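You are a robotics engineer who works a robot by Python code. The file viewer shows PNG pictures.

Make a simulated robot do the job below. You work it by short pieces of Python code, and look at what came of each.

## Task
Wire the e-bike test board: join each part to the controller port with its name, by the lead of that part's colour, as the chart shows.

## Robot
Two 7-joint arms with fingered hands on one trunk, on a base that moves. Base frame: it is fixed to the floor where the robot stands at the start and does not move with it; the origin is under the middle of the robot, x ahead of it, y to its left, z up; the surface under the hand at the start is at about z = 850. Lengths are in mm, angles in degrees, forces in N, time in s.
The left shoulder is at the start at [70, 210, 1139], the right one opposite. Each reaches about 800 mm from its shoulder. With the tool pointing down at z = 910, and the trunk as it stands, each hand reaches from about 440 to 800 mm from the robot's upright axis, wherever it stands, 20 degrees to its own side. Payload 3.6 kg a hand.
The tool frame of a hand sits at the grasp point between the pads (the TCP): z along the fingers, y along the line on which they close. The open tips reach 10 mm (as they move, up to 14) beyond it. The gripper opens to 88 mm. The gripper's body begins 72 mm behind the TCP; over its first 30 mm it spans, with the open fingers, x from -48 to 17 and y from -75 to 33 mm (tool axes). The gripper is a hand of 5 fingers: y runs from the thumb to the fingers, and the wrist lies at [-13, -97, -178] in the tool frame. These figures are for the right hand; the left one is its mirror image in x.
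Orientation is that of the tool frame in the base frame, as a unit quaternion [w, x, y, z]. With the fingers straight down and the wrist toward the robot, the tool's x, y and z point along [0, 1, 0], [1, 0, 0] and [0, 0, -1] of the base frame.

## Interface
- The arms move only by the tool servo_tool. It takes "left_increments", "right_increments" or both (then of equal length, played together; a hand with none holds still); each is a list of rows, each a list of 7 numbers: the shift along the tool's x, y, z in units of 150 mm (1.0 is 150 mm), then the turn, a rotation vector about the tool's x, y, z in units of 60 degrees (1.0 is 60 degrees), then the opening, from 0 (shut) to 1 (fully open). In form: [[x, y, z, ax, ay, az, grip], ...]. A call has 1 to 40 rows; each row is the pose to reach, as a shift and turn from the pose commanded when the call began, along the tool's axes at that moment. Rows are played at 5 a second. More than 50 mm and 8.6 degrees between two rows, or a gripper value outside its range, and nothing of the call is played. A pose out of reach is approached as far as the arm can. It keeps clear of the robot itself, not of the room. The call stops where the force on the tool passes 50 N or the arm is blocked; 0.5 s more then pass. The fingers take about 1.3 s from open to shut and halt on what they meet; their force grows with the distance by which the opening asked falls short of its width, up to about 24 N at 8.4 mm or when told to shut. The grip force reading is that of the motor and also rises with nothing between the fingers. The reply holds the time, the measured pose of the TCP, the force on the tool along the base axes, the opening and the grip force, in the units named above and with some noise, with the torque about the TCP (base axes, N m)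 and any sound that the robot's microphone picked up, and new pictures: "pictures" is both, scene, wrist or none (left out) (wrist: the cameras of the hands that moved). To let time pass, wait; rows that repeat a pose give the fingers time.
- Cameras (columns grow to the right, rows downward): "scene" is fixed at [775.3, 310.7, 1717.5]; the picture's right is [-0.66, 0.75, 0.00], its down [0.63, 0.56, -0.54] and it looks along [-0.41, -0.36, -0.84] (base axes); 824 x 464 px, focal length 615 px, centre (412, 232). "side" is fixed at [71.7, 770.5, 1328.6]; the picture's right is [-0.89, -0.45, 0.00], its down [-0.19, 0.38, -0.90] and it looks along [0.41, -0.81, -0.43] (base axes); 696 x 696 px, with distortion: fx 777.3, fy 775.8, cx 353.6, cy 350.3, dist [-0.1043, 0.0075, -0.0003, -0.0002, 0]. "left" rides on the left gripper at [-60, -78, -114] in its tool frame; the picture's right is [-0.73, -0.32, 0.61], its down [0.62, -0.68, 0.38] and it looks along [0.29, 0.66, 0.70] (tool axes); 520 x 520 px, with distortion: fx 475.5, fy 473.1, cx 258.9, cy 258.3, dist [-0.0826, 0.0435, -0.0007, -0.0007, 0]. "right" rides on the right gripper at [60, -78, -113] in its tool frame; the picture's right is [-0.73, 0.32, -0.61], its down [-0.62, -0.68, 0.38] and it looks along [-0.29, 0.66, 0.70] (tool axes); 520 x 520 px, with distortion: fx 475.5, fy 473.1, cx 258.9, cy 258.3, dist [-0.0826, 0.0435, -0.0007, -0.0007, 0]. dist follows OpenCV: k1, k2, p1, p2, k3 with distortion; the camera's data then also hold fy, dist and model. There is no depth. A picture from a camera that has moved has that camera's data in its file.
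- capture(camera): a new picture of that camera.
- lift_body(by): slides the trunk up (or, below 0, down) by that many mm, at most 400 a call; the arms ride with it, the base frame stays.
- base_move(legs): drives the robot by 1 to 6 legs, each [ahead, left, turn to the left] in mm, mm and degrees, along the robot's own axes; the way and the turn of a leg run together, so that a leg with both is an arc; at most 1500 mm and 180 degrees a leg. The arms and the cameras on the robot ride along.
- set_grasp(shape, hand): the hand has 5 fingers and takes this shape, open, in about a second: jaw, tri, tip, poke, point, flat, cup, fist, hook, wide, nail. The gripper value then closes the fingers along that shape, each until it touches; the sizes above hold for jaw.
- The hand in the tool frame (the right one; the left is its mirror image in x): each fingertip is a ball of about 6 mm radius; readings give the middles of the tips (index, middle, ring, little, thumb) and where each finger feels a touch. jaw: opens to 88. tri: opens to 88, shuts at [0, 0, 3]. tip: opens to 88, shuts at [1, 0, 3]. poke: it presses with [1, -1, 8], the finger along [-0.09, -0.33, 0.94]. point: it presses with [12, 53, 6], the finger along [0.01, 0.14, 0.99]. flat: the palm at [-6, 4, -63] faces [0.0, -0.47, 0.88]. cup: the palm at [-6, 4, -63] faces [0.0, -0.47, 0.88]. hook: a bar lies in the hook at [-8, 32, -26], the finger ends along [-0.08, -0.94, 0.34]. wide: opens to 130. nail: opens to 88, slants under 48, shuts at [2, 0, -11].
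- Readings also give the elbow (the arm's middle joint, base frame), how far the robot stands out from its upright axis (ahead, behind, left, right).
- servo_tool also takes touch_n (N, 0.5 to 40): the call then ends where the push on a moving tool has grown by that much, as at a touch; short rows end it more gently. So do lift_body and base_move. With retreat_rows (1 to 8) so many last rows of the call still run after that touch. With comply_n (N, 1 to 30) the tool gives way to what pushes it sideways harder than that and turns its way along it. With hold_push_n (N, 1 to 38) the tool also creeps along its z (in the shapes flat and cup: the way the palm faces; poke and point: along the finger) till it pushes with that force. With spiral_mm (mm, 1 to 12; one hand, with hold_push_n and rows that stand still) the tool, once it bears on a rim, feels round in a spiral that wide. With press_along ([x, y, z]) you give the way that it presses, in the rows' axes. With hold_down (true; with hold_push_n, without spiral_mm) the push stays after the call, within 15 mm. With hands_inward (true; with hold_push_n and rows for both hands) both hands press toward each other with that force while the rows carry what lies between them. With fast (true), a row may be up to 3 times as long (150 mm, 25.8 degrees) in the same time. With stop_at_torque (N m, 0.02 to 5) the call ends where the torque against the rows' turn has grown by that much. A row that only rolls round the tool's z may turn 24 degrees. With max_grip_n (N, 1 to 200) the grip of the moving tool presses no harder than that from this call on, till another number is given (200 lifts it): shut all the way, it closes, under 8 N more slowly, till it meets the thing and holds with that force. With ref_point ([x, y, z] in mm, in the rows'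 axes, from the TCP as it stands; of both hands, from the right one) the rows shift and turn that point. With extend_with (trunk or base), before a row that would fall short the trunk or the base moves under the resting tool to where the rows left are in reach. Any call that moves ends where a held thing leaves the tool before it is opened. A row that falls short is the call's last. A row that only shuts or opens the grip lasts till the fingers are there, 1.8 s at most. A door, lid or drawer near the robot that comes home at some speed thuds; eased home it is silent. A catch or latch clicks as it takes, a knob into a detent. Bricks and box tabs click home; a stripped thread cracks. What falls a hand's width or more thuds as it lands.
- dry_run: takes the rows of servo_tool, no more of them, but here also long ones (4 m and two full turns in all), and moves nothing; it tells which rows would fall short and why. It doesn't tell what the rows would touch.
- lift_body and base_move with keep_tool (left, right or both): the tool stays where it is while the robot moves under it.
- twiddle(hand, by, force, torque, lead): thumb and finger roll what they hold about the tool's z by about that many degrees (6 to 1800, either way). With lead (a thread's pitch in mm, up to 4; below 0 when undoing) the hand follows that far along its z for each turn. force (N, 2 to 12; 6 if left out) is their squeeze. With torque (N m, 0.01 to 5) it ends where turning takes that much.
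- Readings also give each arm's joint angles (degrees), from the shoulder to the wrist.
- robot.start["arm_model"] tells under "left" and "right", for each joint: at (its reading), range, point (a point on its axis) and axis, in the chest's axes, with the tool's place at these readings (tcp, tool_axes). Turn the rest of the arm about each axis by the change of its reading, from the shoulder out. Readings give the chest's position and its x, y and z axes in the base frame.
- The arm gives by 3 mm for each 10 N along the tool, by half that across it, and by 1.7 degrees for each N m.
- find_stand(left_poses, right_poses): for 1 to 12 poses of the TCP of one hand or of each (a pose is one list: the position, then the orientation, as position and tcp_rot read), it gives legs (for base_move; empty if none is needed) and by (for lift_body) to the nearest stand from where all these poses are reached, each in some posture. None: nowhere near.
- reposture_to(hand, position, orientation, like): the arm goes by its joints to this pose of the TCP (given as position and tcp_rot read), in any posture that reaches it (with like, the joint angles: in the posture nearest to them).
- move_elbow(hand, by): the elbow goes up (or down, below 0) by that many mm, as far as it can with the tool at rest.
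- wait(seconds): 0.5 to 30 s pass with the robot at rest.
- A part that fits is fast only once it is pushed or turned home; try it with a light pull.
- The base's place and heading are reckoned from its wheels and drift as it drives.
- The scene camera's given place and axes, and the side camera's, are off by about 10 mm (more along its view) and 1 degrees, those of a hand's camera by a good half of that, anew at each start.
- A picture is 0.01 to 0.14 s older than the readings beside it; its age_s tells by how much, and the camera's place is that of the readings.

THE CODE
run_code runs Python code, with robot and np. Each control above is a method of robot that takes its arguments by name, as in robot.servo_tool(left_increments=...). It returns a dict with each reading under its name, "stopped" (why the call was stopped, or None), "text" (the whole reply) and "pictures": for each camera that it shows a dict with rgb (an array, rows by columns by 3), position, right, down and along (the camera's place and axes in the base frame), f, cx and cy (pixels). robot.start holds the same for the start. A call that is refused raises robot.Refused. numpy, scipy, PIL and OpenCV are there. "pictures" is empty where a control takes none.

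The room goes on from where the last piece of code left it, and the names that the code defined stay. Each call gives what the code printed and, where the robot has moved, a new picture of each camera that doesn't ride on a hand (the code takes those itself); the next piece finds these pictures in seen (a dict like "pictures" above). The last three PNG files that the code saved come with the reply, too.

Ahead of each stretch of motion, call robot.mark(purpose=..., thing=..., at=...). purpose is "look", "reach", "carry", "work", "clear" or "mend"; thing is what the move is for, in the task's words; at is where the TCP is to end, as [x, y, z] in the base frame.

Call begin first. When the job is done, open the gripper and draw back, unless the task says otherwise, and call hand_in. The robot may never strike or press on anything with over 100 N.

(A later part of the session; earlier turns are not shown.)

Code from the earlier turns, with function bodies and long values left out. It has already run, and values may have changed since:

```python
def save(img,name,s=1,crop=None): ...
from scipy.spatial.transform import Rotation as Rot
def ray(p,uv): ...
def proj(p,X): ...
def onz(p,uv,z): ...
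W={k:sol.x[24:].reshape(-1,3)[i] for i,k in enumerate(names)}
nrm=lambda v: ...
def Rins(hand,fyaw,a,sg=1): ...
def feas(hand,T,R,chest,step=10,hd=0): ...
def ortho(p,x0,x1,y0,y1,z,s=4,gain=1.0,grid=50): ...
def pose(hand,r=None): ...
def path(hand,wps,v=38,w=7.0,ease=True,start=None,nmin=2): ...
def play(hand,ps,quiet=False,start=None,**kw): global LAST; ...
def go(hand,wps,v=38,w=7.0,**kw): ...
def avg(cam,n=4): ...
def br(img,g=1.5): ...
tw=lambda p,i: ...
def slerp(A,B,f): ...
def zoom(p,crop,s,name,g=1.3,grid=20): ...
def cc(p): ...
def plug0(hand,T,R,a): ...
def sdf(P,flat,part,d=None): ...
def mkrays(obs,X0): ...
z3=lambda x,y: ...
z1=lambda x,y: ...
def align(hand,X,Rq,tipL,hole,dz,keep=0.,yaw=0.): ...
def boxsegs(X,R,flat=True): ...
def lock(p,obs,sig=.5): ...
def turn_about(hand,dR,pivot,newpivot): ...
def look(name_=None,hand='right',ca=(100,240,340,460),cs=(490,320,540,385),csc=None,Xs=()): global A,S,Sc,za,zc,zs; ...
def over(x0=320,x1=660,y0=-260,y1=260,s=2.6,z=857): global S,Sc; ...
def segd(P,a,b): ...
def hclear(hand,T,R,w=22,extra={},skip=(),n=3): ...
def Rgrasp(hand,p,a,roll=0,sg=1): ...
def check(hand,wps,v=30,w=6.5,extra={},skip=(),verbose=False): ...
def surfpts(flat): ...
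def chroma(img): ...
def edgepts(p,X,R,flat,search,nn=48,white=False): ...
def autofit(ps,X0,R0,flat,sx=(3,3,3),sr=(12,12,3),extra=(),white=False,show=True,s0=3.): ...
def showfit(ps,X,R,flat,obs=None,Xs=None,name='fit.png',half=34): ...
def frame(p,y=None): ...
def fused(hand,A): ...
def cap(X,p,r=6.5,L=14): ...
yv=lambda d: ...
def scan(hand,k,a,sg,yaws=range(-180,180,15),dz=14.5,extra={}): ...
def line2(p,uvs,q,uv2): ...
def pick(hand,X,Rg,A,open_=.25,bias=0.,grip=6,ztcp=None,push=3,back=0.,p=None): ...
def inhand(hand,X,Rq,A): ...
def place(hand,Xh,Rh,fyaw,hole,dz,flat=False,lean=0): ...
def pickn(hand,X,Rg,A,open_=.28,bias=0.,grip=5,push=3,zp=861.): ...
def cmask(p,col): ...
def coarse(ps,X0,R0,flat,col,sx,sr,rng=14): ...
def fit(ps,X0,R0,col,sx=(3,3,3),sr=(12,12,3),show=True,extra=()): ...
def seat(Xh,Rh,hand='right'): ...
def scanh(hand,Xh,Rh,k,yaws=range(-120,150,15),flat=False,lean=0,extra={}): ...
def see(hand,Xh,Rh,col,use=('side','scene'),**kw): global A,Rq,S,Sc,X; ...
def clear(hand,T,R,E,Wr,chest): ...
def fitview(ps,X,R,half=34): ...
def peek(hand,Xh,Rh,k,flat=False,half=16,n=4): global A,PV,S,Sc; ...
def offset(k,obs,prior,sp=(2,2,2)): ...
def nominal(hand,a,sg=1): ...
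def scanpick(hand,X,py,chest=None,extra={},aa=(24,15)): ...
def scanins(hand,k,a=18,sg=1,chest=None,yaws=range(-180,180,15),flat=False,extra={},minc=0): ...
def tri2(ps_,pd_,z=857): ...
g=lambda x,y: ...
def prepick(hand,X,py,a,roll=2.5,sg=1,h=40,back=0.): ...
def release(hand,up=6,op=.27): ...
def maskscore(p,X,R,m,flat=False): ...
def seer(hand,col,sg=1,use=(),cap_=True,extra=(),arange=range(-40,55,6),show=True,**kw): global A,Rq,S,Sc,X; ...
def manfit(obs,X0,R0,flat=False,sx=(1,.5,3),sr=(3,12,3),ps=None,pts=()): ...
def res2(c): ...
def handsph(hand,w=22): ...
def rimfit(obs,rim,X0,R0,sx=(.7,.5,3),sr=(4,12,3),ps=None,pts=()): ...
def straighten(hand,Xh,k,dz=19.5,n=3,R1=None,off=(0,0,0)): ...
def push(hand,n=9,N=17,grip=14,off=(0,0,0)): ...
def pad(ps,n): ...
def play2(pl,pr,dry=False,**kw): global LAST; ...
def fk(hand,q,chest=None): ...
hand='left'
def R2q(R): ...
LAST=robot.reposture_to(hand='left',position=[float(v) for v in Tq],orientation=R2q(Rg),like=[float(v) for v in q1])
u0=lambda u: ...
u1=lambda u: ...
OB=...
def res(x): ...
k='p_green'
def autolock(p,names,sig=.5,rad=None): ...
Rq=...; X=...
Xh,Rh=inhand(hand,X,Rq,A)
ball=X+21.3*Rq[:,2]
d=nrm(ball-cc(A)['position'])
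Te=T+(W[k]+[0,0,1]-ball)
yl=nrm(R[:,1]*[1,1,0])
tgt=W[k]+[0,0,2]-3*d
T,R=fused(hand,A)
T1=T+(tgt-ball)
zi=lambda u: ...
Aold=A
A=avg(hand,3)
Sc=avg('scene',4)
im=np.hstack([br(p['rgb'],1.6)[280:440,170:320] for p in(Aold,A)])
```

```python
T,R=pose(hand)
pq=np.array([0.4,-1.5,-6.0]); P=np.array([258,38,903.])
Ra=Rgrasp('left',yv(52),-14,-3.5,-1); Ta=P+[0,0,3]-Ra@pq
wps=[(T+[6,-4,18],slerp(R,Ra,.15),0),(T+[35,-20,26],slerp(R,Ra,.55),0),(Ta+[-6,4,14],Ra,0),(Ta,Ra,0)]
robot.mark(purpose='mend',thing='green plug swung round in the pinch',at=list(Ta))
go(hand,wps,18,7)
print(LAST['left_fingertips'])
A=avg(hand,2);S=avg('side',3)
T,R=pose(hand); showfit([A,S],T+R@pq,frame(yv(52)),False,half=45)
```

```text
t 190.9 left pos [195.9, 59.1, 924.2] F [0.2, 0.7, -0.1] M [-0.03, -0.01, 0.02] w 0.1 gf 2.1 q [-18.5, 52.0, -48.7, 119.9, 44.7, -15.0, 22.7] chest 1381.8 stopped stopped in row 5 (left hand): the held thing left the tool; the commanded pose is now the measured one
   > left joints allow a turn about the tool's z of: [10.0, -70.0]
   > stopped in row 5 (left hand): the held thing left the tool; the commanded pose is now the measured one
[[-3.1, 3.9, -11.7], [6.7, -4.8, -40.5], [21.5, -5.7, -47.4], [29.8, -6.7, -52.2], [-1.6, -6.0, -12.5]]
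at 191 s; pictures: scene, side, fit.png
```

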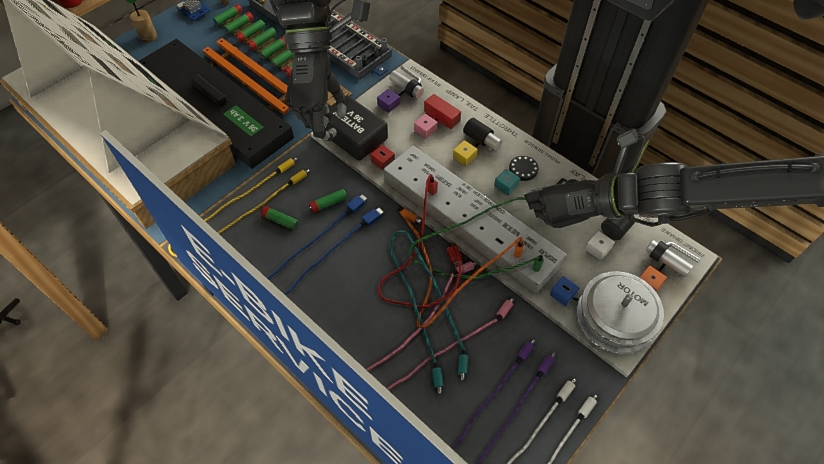

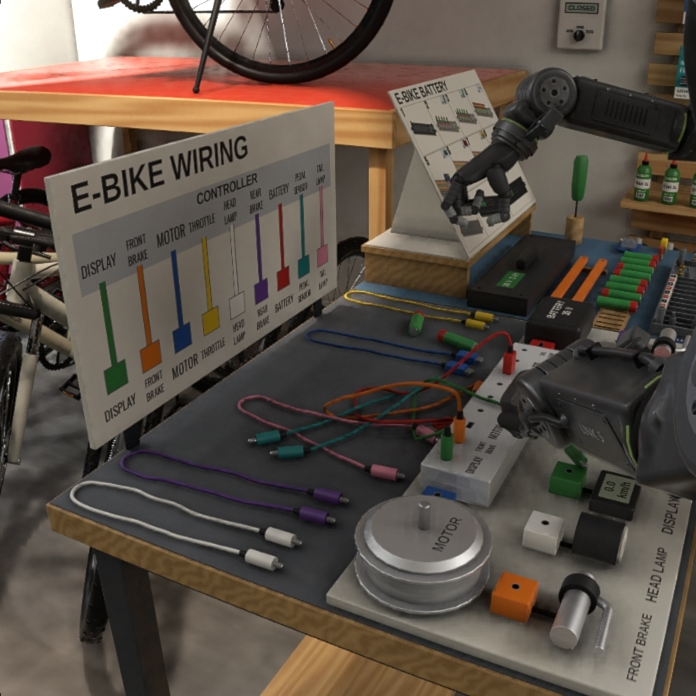

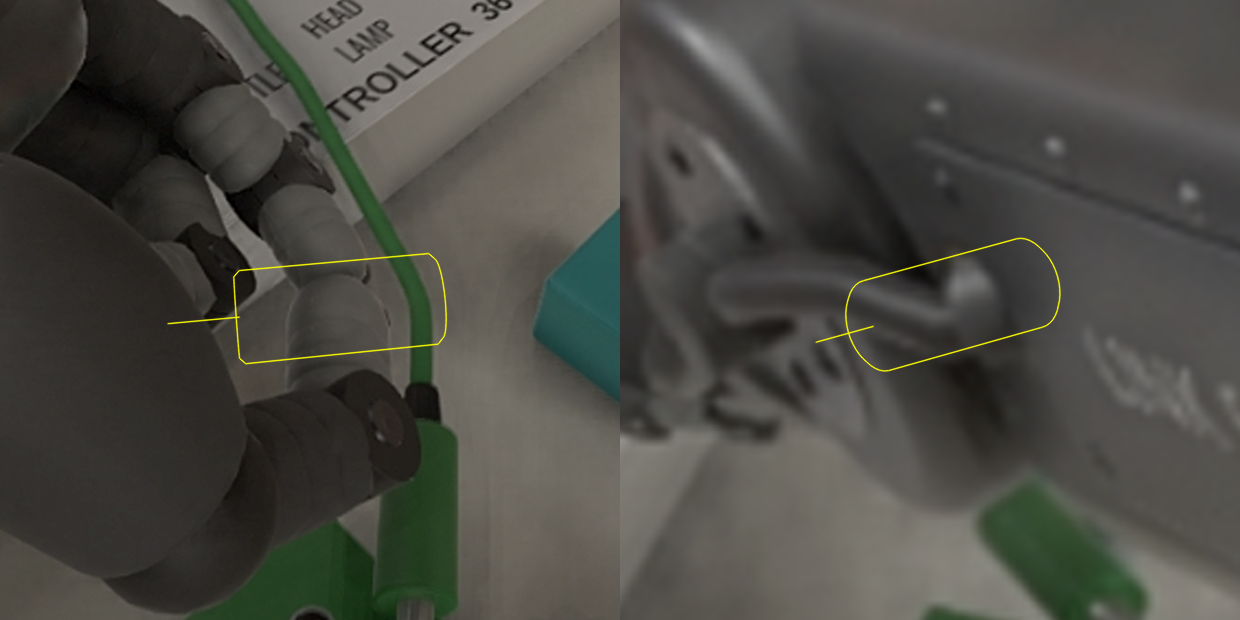

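```python
A=avg(hand,3);S=avg('side',5);Sc=avg('scene',5)
save(br(A['rgb']),'b.png',2.0)
Z3=zoom(S,(500,400,660,520),7,'c.png',1.6)
```

```text
at 193 s; pictures: b.png, c.png
```

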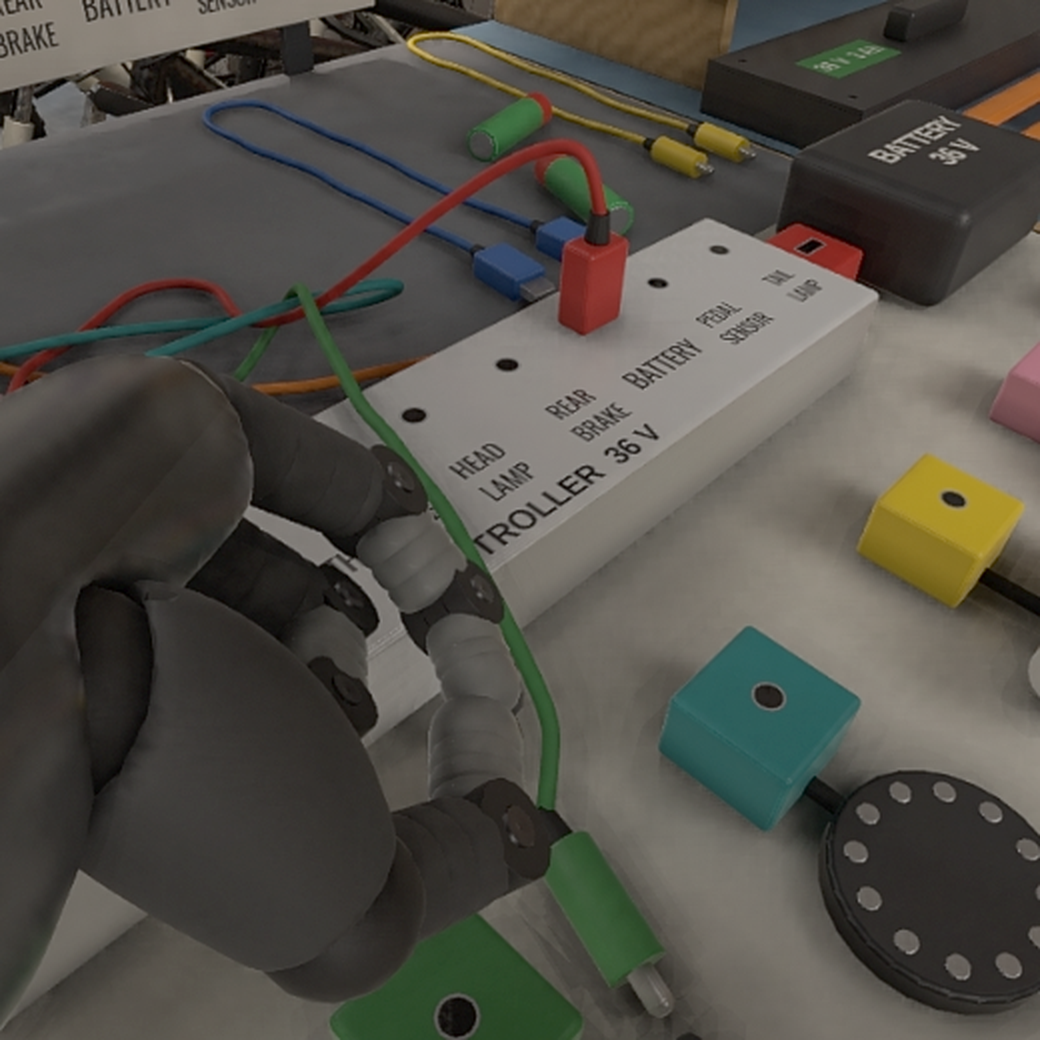

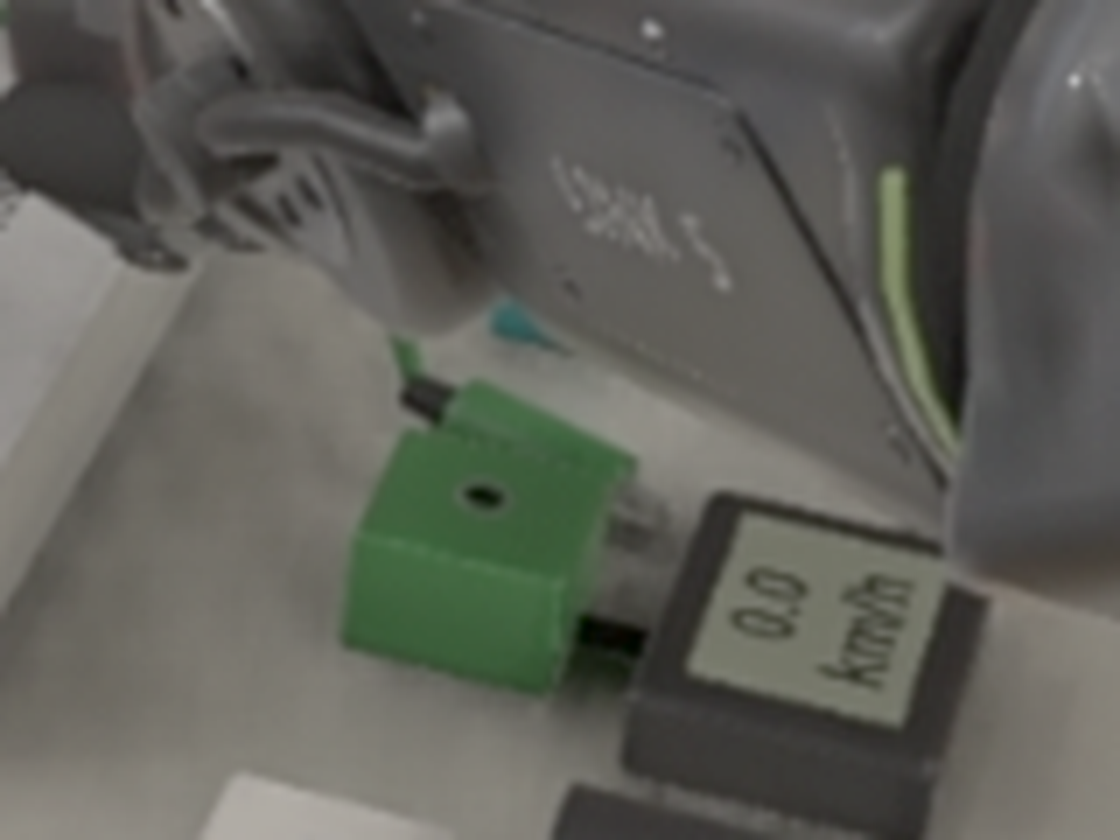

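```python
A.pop('e',None); obs=autolock(A,['p_teal','p_yellow','p_green','c_white','c_purple','c_teal','c_pink'])
OB.append((dict(A),[(W[k_],u,.6) for k_,u in obs.items()])); OB[-1][0].pop('e')
b=lambda u:(np.array(u)+.5)/2-.5
for u in[(355,395),(385,430),(415,470),(445,515),(472,560)]:
    print(onz(cc(A),b(u),898.6).round(1))
X,Rq=autofit([A,S],np.array([175,50,869.]),frame(nrm([-1,.15,-.25])),False,sx=(4,4,4),sr=(10,10,3),s0=4)
print(X-22*Rq[:,2])
```

```text
p_teal [-0.6 -0. ] p_yellow [-0.5  0.5] p_green [ 0.4 -2.3] c_white [ 1.  -0.8] c_purple [ 0.7 -0.3] c_teal [ 0.5 -0.1] c_pink [0.5 0.1] lock [-0.26  0.03 -0.89  0.05 -0.    0.16] [ 0.64 -0.97  0.38 -0.67 -0.43  0.51 -0.42  0.69 -0.03  0.03 -0.08  0.37 -0.1   0.06]
[310.1  -0.7 898.6]
[292.8   3.3 898.6]
[275.4   8.2 898.6]
[258.3  14.  898.6]
[243.2  19.7 898.6]
autofit [-0.16  0.81 -2.49  3.56 -2.64 -0.02] n [38, 17] medres 1.09 X [177.24  48.84 869.75] axis [-0.96  0.21 -0.19] tip [154.22  53.8  865.08]
[198.33  44.3  874.03]
at 193 s; pictures: fit.png
```

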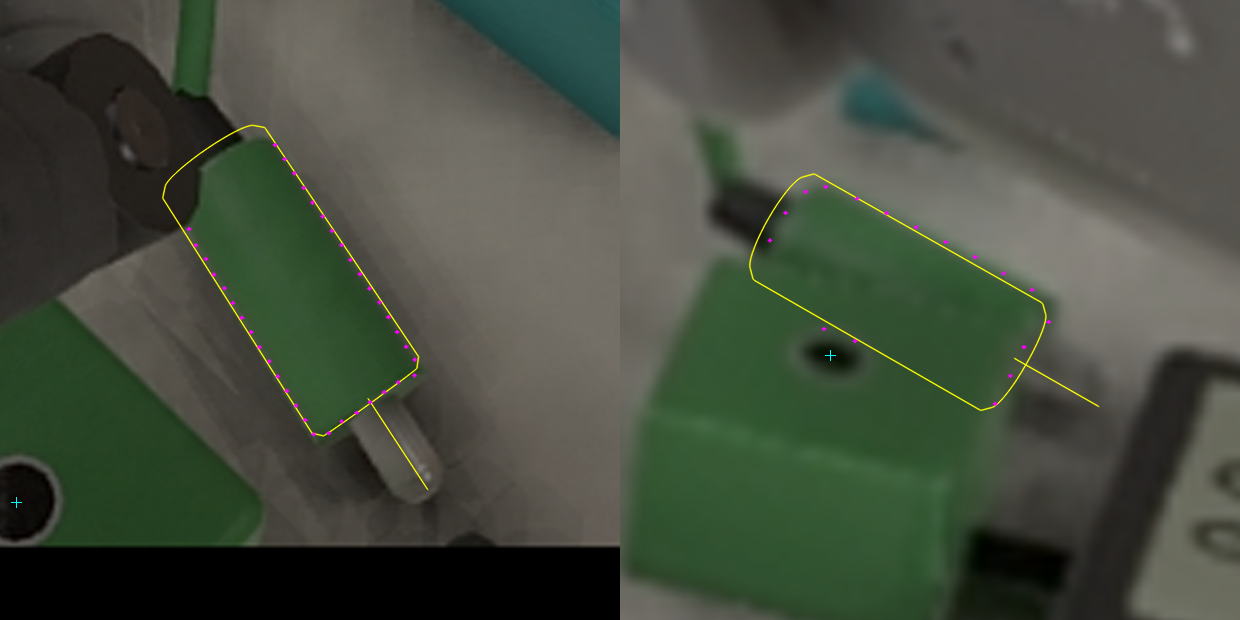

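```python
pcL=np.array([-2.2,-1.6,-10.8]); pcR=np.array([2.4,-1.2,-10.8])
RL=Rins('left',-103,42,-1); RL=Rot.from_rotvec(nrm(RL[:,2]*[1,1,0])*np.radians(0)).as_matrix()@RL
TL=W['p_green']+[0,0,24.5]-RL@pcL; TLs=TL-RL[:,2]*45
print(hclear('left',TL,RL,26,{},(),3),hclear('left',TL-[0,0,9],RL,10,{},(),3),feas('left',TL,RL,LAST['chest position'],8)[0])
Pc=np.array([252,16.3,902.7])
for py in(160,):
  for a in(-10,0,10,20):
    Rc=Rgrasp('right',yv(py),a,2); Tc=Pc-Rc@pcR
    print(py,a,int(feas('right',Tc,Rc,LAST['chest position'],8)[0]),int(feas('right',Tc+[0,0,60],Rc,LAST['chest position'],8)[0]),hclear('right',Tc,Rc,20,{},('ctl',),2),
       [int(feas('right',np.array([205,72,985])-R_@pcR,R_,LAST['chest position'],8)[0]) for R_ in(Rc,Rgrasp('right',yv(150),35,2),Rgrasp('right',yv(130),45,2))])
```

```text
[(12.8, 'p_green'), (20.8, 'ctl'), (24.5, 'board')] [(6.3, 'p_green'), (15.5, 'board'), (17.7, 'ctl')] 30.21243581857709
160 -10 27 17 [(35.4, 'board'), (45.4, 'mat')] [10, 25, 23]
160 0 30 19 [(35.4, 'board'), (45.4, 'mat')] [17, 25, 23]
160 10 33 22 [(35.4, 'board'), (39.6, 'cord_c_red')] [19, 25, 23]
160 20 38 27 [(26.3, 'cord_c_red'), (33.4, 'in_c_red')] [22, 25, 23]
at 193 s; pictures: none, as the robot has not moved
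```

```python
def hh(Tl,Rl,Tr,Rr,wl=26,wr=6):
    a=handsph('left',wl); b=handsph('right',wr); Pa=Tl+a[:,:3]@Rl.T; Pb=Tr+b[:,:3]@Rr.T
    return (np.linalg.norm(Pa[:,None]-Pb[None],axis=2)-a[:,3:]-b[None,:,3]).min().round(1)
Rc=Rgrasp('right',yv(160),15,2); Tc=Pc-Rc@pcR
print(hh(TLs,RL,Tc,Rc),hh(TL,RL,np.array([205,72,985])-Rc@pcR,Rc),hh(TLs,RL,np.array([205,72,985])-Rc@pcR,Rc))
Tl,Rl=pose('left'); Tr,Rr=pose('right')
wl=[(Tl+[-6,18,14],slerp(Rl,RL,.4),.2),(TLs,RL,.33)]
wr=[(np.array([320,-40,1030.]),slerp(Rr,Rc,.6),.22),(Tc+[5,-3,75],Rc,.2),(Tc+[0,0,30],Rc,.2)]
check('left',wl,15,5); check('right',wr,32,6.5)
pl=path('left',wl,15,5); pr=path('right',wr,32,6.5)
print([hh(a[0],a[1],b[0],b[1]) for a,b in zip(pad(pl,len(pr)),pr)])
robot.mark(purpose='mend',thing='green cord, to lift the dropped plug',at=list(Tc))
play2(pl,pr)
A=avg('right');AL=avg('left');Sc=avg('scene')
save(np.hstack([ortho(cc(p),200,320,-30,60,898.6,5,1.6,10) for p in(A,Sc,AL)]),'a.png')
```

```text
74.4 28.7 33.0
margin [23, 22, 22, 23, 23, 24]
clear [((20.6, 'ctl'), 0), ((27.3, 'ctl'), 1), ((27.9, 'ctl'), 4), ((27.9, 'ctl'), 5)]
6 every row is in reach
margin [18, 16, 15, 14, 14, 15, 16, 18, 21, 24, 28, 30]
clear [((29.0, 'ctl'), 11), ((39.4, 'ctl'), 10), ((60.6, 'ctl'), 9), ((73.1, 'cord_c_red'), 8)]
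12 every row is in reach
[np.float64(287.3), np.float64(268.1), np.float64(251.2), np.float64(235.9), np.float64(216.9), np.float64(192.6), np.float64(162.9), np.float64(133.2), np.float64(105.1), np.float64(84.8), np.float64(76.7), np.float64(74.1)]
t 196.7 left pos [183.5, 114.8, 932.2] F [-1.1, 1.0, 0.6] M [-0.02, 0.03, 0.02] w 28.5 gf 0.0 q [-33.0, 59.2, -39.7, 120.1, 46.8, 0.7, 29.7] chest 1382.2 stopped None
   > left joints allow a turn about the tool's z of: [280.0, -70.0]
   > right joints allow a turn about the tool's z of: [70.0, -200.0]
t 196.7 right pos [252.6, 18.8, 919.8] F [1.5, 1.0, 0.6] M [0.01, 0.02, 0.0] w 18.9 gf 0.0 q [8.8, 29.3, -58.5, 113.6, 42.5, -59.9, -8.5] chest 1382.2 stopped None
   > left joints allow a turn about the tool's z of: [280.0, -70.0]
   > right joints allow a turn about the tool's z of: [70.0, -200.0]
at 197 s; pictures: scene, side, a.png
```

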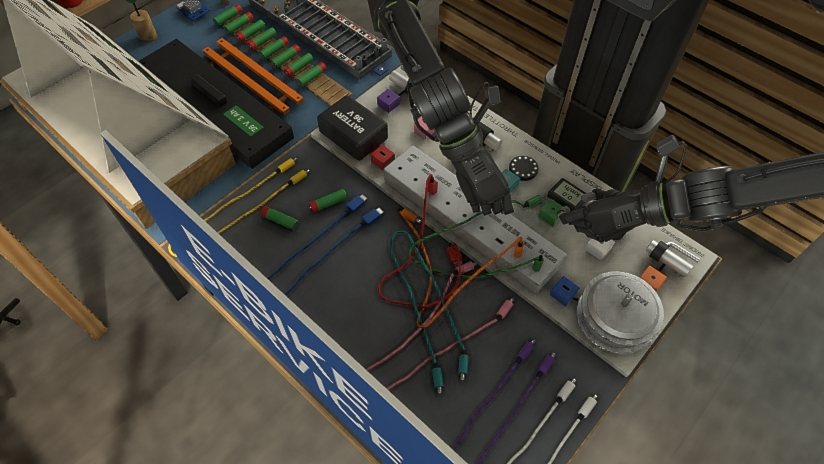

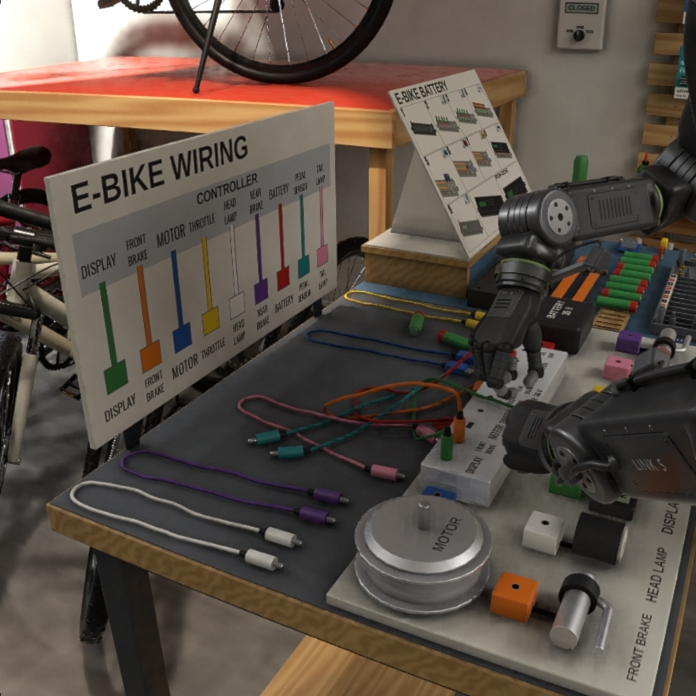

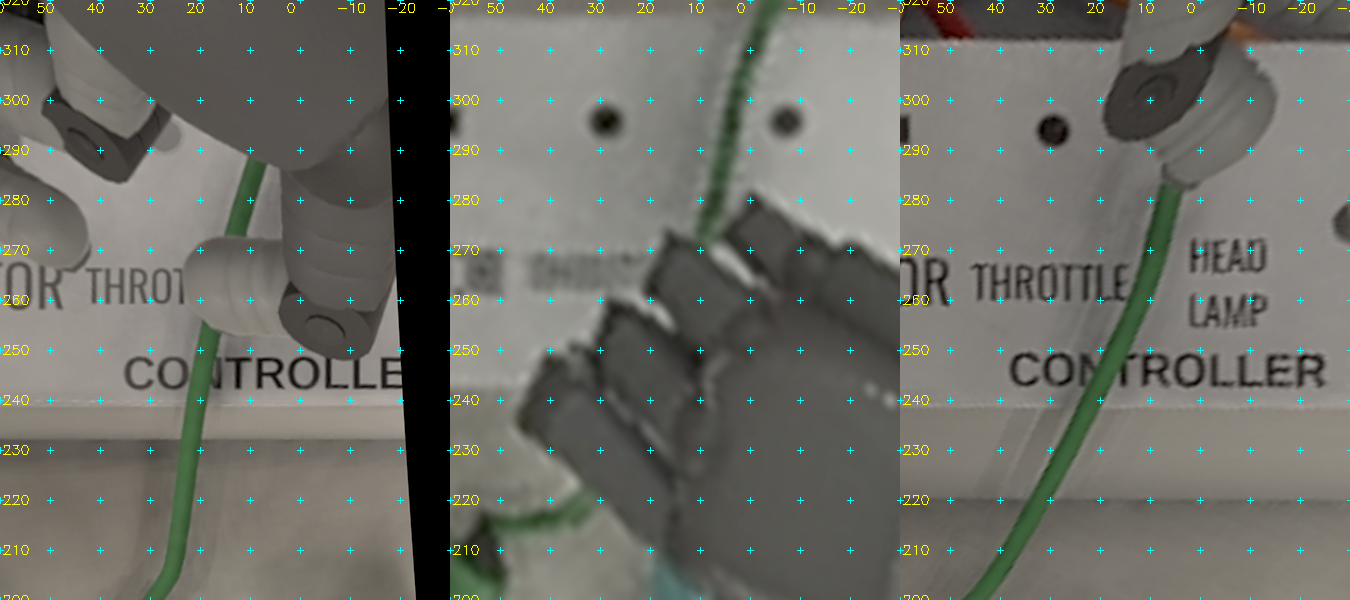

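```python
hand='right'
pickn(hand,np.array([252,17.3,900]),Rc,A,open_=.2,bias=1.0,grip=5,push=3,zp=905.)
print(LAST['right_fingertips'],pose(hand)[0]+pose(hand)[1]@pcR)
T,R=pose(hand)
play(hand,[(T+[0,0,7],R,0),(T+[-1,1,15],R,0),(T+[-3,3,26],R,0)])
A=avg('right',2);AL=avg('left',2); save(np.hstack([br(A['rgb']),br(AL['rgb'])]),'a.png',1.5)
```

```text
t 198.9 right pos [250.0, 17.1, 891.5] F [0.5, -0.3, 1.2] M [0.0, -0.05, 0.04] w 19.0 gf 0.2 q [7.3, 28.7, -59.5, 108.7, 41.4, -55.0, -11.1] chest 1382.2 stopped None
   > left_mean force: [-0.22, -0.1, -0.02]
   > right_mean force: [0.02, 0.2, 0.12]
   > right_touch: [[-1.9, 16.1, -5.7], -, -, -, -]
   > right joints allow a turn about the tool's z of: [80.0, -190.0]
t 200.4 right pos [250.2, 17.4, 891.8] F [0.4, 0.5, 3.7] M [-0.05, -0.02, -0.01] w 0.1 gf 5.1 q [7.4, 28.6, -59.5, 108.7, 41.3, -55.1, -11.0] chest 1382.2 stopped None
   > left_mean force: [-0.11, -0.13, 0.07]
   > right_mean force: [0.77, -0.45, 3.78]
   > right_touch: [[-1.0, 6.9, -5.4], -, -, -, [-1.2, -5.3, -5.4]]
   > right joints allow a turn about the tool's z of: [80.0, -190.0]
[[3.6, 4.5, -10.1], [-7.7, -3.1, -39.6], [-20.6, -5.0, -47.2], [-29.5, -6.6, -51.9], [2.0, -8.8, -10.6]] [250.29  16.5  902.89]
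t 201.5 right pos [248.9, 20.6, 916.0] F [0.5, -0.2, -0.1] M [-0.02, 0.01, 0.02] w 0.1 gf 3.1 q [7.6, 29.2, -59.0, 113.8, 40.2, -58.9, -7.8] chest 1382.2 stopped None
   > right joints allow a turn about the tool's z of: [70.0, -200.0]
at 202 s; pictures: scene, side, a.png
```

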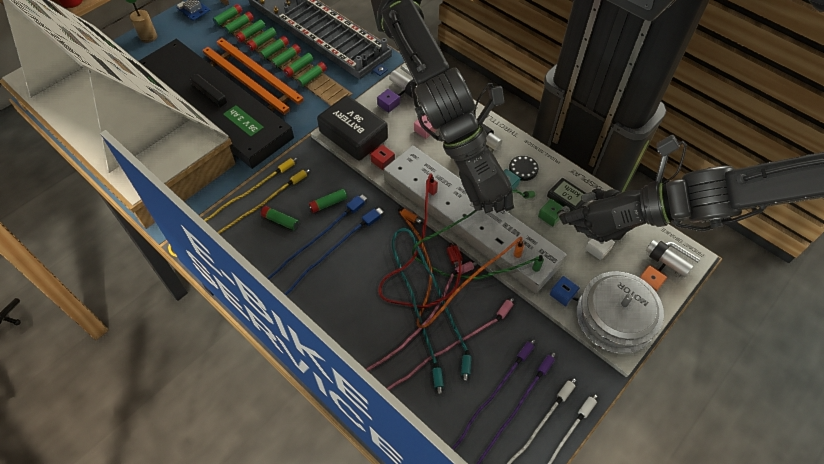

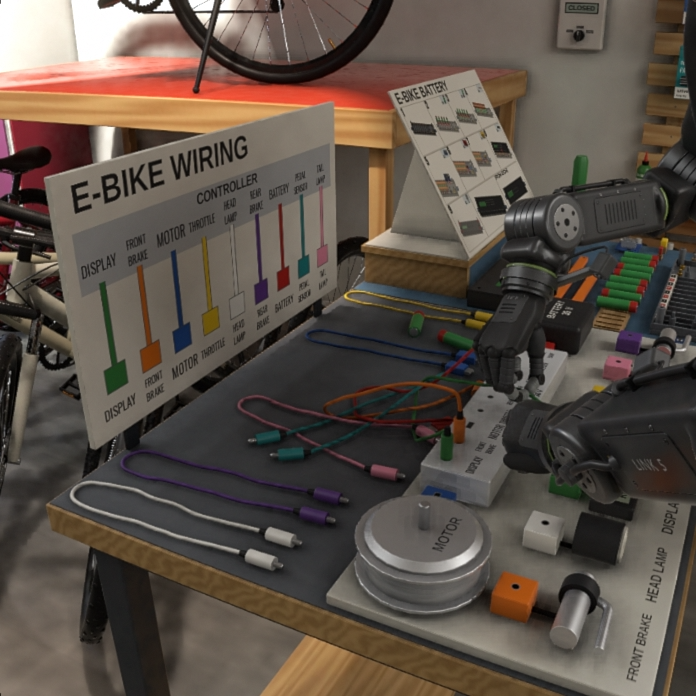

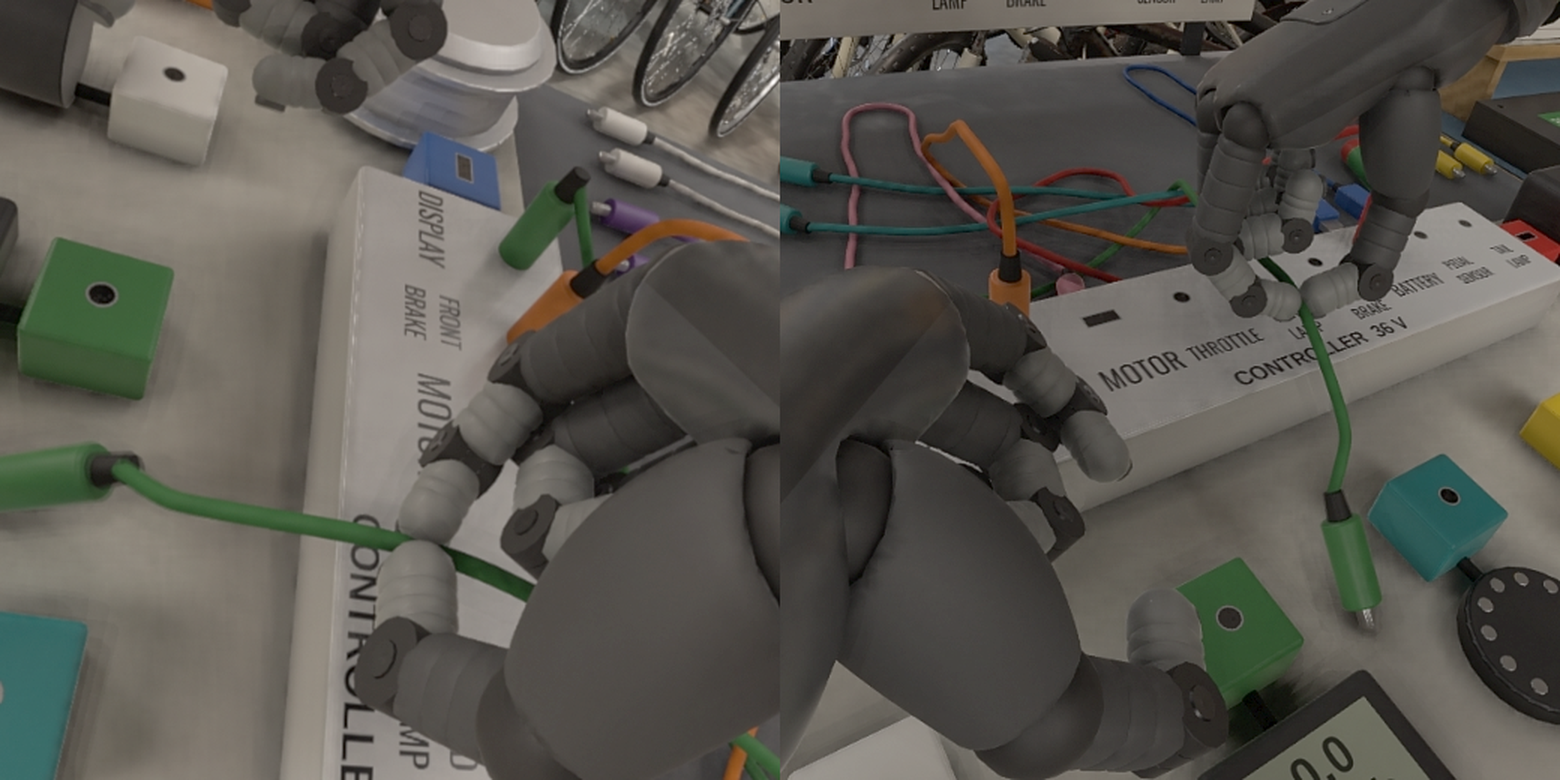

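```python
T,R=pose(hand)
wps=[(np.array([232,36,975.])-Rc@pcR,Rc,0),(np.array([214,62,1002.])-Rc@pcR,Rc,0)]
check(hand,wps,14,6.5)
go(hand,wps,14,6.5)
A=avg('right',2);AL=avg('left',2);Sc=avg('scene',3); save(np.hstack([br(A['rgb']),br(AL['rgb'])]),'a.png',1.5)
```

```text
margin [29, 27, 25, 23, 21, 20, 19, 18, 17]
clear [((29.1, 'ctl'), 0), ((40.4, 'ctl'), 1), ((51.6, 'ctl'), 2), ((58.2, 'cord_c_orange'), 3)]
9 every row is in reach
t 204.2 right pos [212.1, 62.6, 990.5] F [0.6, -0.7, -0.1] M [-0.03, 0.0, -0.03] w 0.1 gf 3.0 q [10.7, 24.1, -64.4, 126.7, 32.2, -71.9, 7.6] chest 1382.2 stopped None
   > right joints allow a turn about the tool's z of: [20.0, -220.0]
at 204 s; pictures: scene, side, a.png
```

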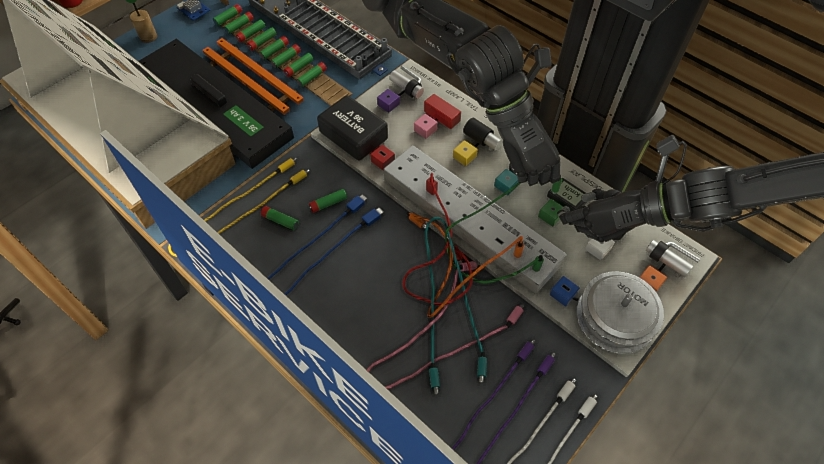

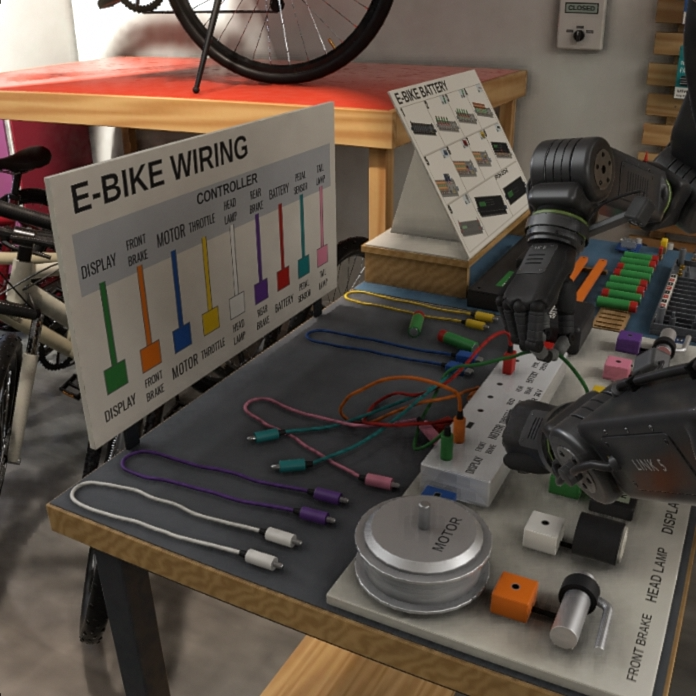

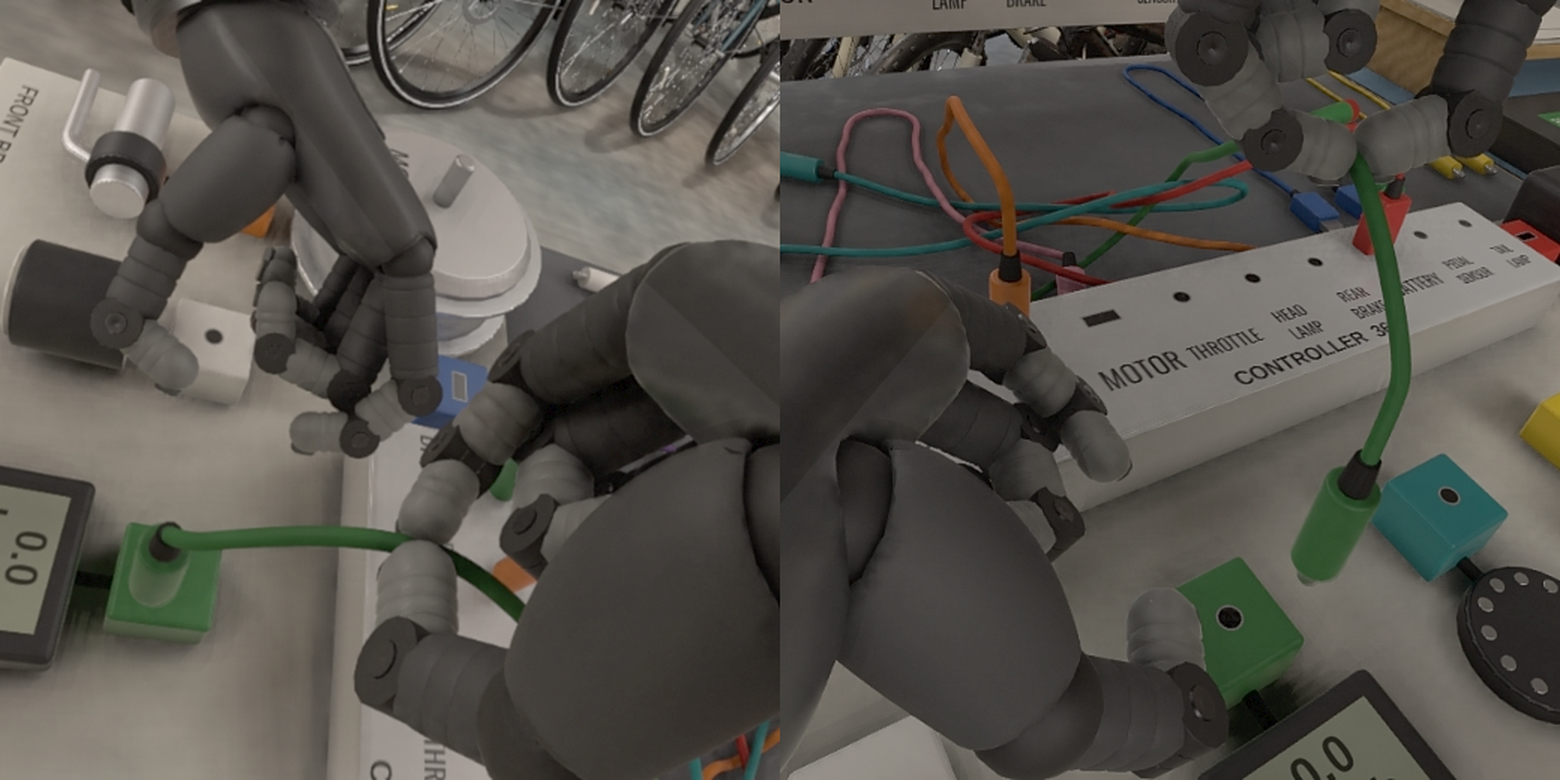

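```python
def hang(X0,R0=None,extra=(),s0=3):
    global A,AL,X,Rq
    A=avg('right',2);AL=avg('left',2)
    autolock(AL,['p_teal','c_yellow','c_white','c_purple','c_teal','c_pink'])
    X,Rq=autofit([A,AL],X0,frame([0,0,-1.],np.array([0,1.,0])) if R0 is None else R0,False,sx=(4,4,4),sr=(8,8,3),s0=s0)
    print('ball-hole',X+21.3*Rq[:,2]-W[k])
u=lambda x,y:(np.array([x,y])+.5)/1.5-.5
def tri_(obs):
    M=np.zeros((3,3)); b=np.zeros(3)
    for p,uv in obs:
        o,d=ray(cc(p),uv); Pm=np.eye(3)-np.outer(d,d); M+=Pm; b+=Pm@o
    return np.linalg.solve(M,b)
J=tri_([(A,u(166,535)),(AL,u(1367-780,463))]); print(J)
hang(J-[0,0,22])
```

```text
[170.19  74.37 952.81]
p_teal [-3.2 -1.7] c_yellow [-0.7 -1.8] c_white [-0.8 -1.7] c_purple [-1.1 -1.3] c_teal [-0.9 -0.9] c_pink [-0.8 -0.6] lock [ 0.58  0.55 -0.88  0.12 -0.03  0.19] [ 1.79  0.   -0.75  0.26 -0.49  0.4   0.07 -0.03 -0.22  0.02 -0.46 -0.36]
autofit [-1.   -1.16  0.89  3.36 -2.68  0.  ] n [4, 42] medres 0.74 X [171.19  73.21 929.93] axis [ 0.05 -0.06 -1.  ] tip [172.32  71.8  905.99]
ball-hole [ -5.   -15.37  23.54]
at 205 s; pictures: fit.png
```

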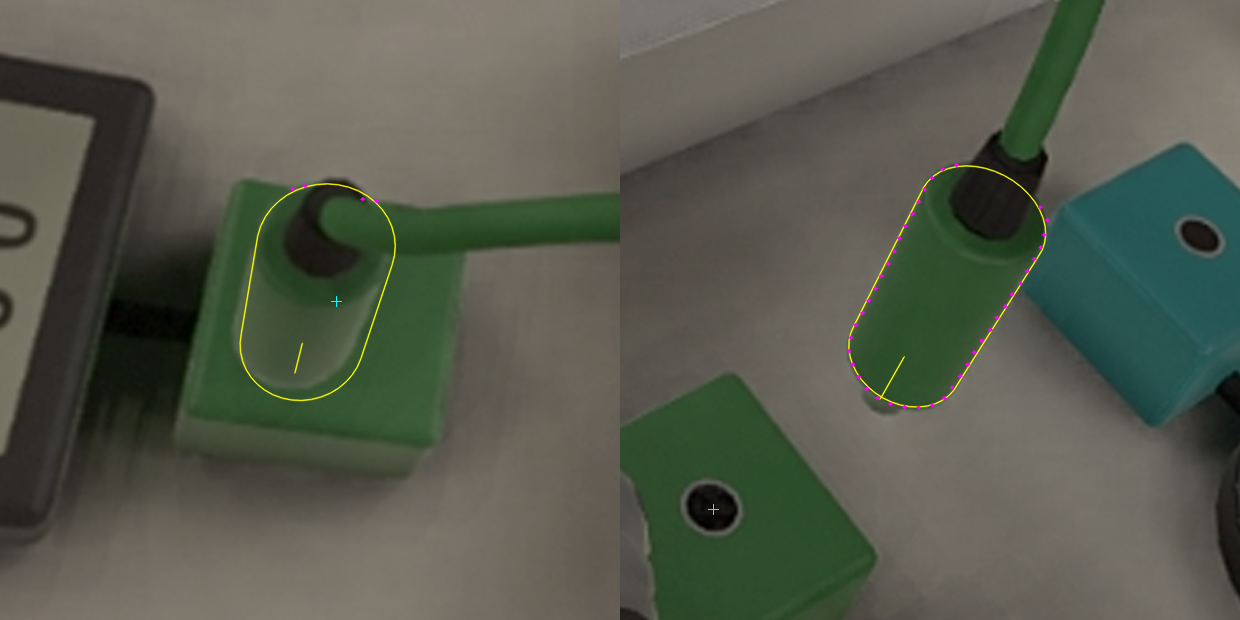

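```python
robot.mark(purpose='carry',thing='second green plug, by its cord, to the DISPLAY part',at=[218,77,966])
T,R=fused('right',A)
play('right',path('right',[(T+[5.5,14.7,-8],R,0),(T+[5.5,14.7,-19],R,0)],v=6,start=(T,R)),start=(T,R))
A=avg('right',2);AL=avg('left',2); autolock(AL,['p_teal','c_yellow','c_white','c_purple','c_teal','c_pink'])
X,Rq=autofit([AL],W[k]+[0,0,26],frame([0,0,-1.],np.array([0,1.,0])),False,sx=(2,2,2),sr=(4,4,3),s0=3,show=False)
showfit([A,AL],X,Rq,False); print('ball-hole',X+21.3*Rq[:,2]-W[k])
```

```text
t 206.3 right pos [215.8, 77.7, 972.2] F [0.9, -0.2, 0.2] M [-0.02, 0.0, -0.02] w 0.1 gf 3.9 q [10.8, 21.7, -65.4, 121.6, 31.4, -69.3, 6.2] chest 1382.2 stopped None
   > right joints allow a turn about the tool's z of: [30.0, -180.0]
p_teal [-3.2 -1.6] c_yellow [-0.7 -1.8] c_white [-0.8 -1.6] c_purple [-1.1 -1.2] c_teal [-0.9 -0.9] c_pink [-0.8 -0.6] lock [ 0.59  0.51 -0.84  0.12 -0.03  0.19] [ 1.78 -0.07 -0.73  0.26 -0.5   0.43  0.05 -0.03 -0.2   0.05 -0.46 -0.34]
autofit [-1.06 -1.02  4.32  0.25  0.02  0.  ] n [26] medres 0.38 X [178.25  86.31 906.82] axis [-0. -0. -1.] tip [178.24  86.2  882.82]
ball-hole [ 1.05 -1.11  0.38]
at 206 s; pictures: scene, side, fit.png
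```

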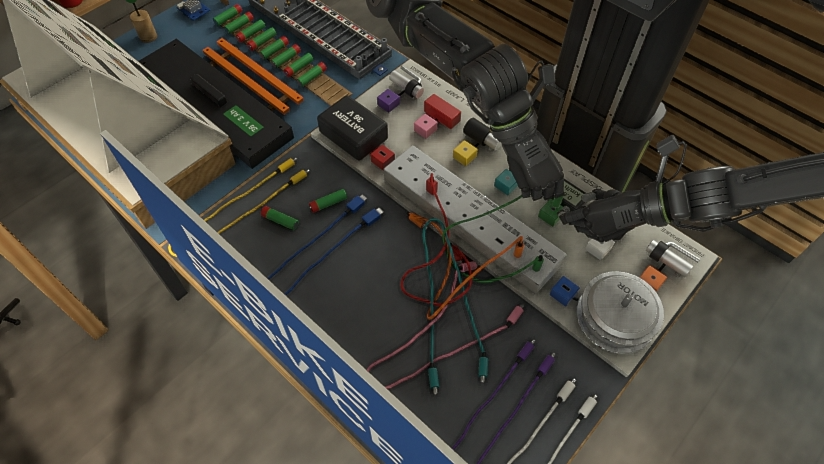

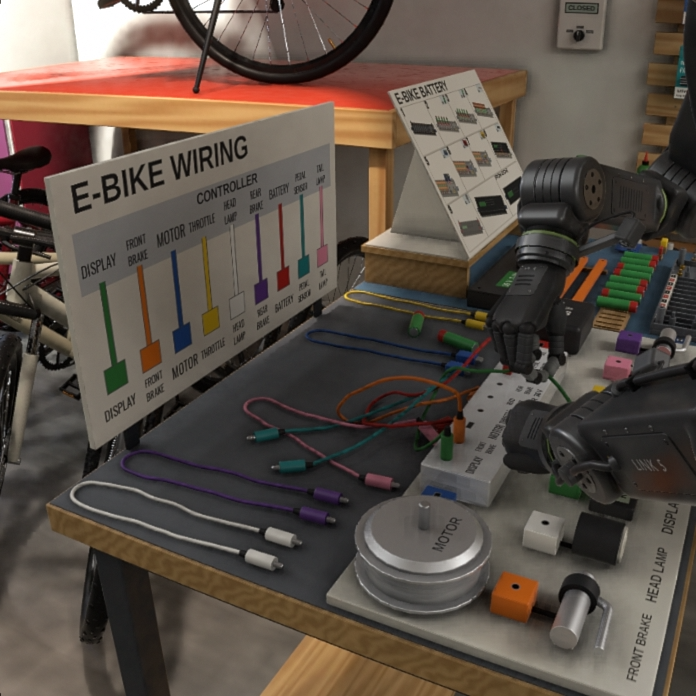

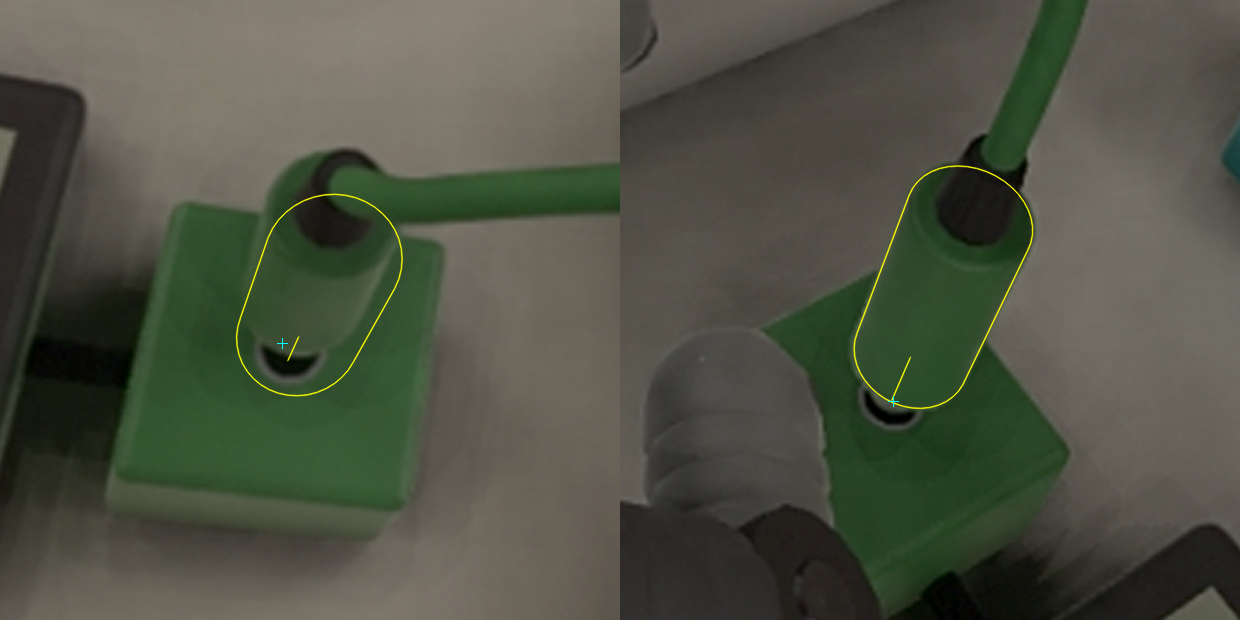

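```python
f0,f1=fitview([A,AL],X,Rq)
lock(A,{'p_green':np.array(f0(291,351))},.3)
X,Rq=autofit([AL],X+[-1.5,2.5,4.7],Rq,False,sx=(4,4,4),sr=(4,4,3),s0=2,show=False,extra=[(A,'b',[f0(*u) for u in[(268,190),(290,160),(325,149),(255,240),(243,300),(262,343),(300,357),(340,345),(370,300)]])])
showfit([A,AL],X,Rq,False); print('ball-hole',X+21.3*Rq[:,2]-W[k])
```

```text
lock [-0.63 -0.55 -0.04 -0.06  0.08 -0.05] [-0.16 -0.14]
autofit [ 0.29  0.84 -0.39  0.39 -1.91 -0.  ] n [28] medres 0.97 X [176.46  89.65 911.91] axis [ 0.03 -0.01 -1.  ] tip [177.26  89.38 887.92]
ball-hole [-0.03  2.08  5.48]
at 206 s; pictures: fit.png
```

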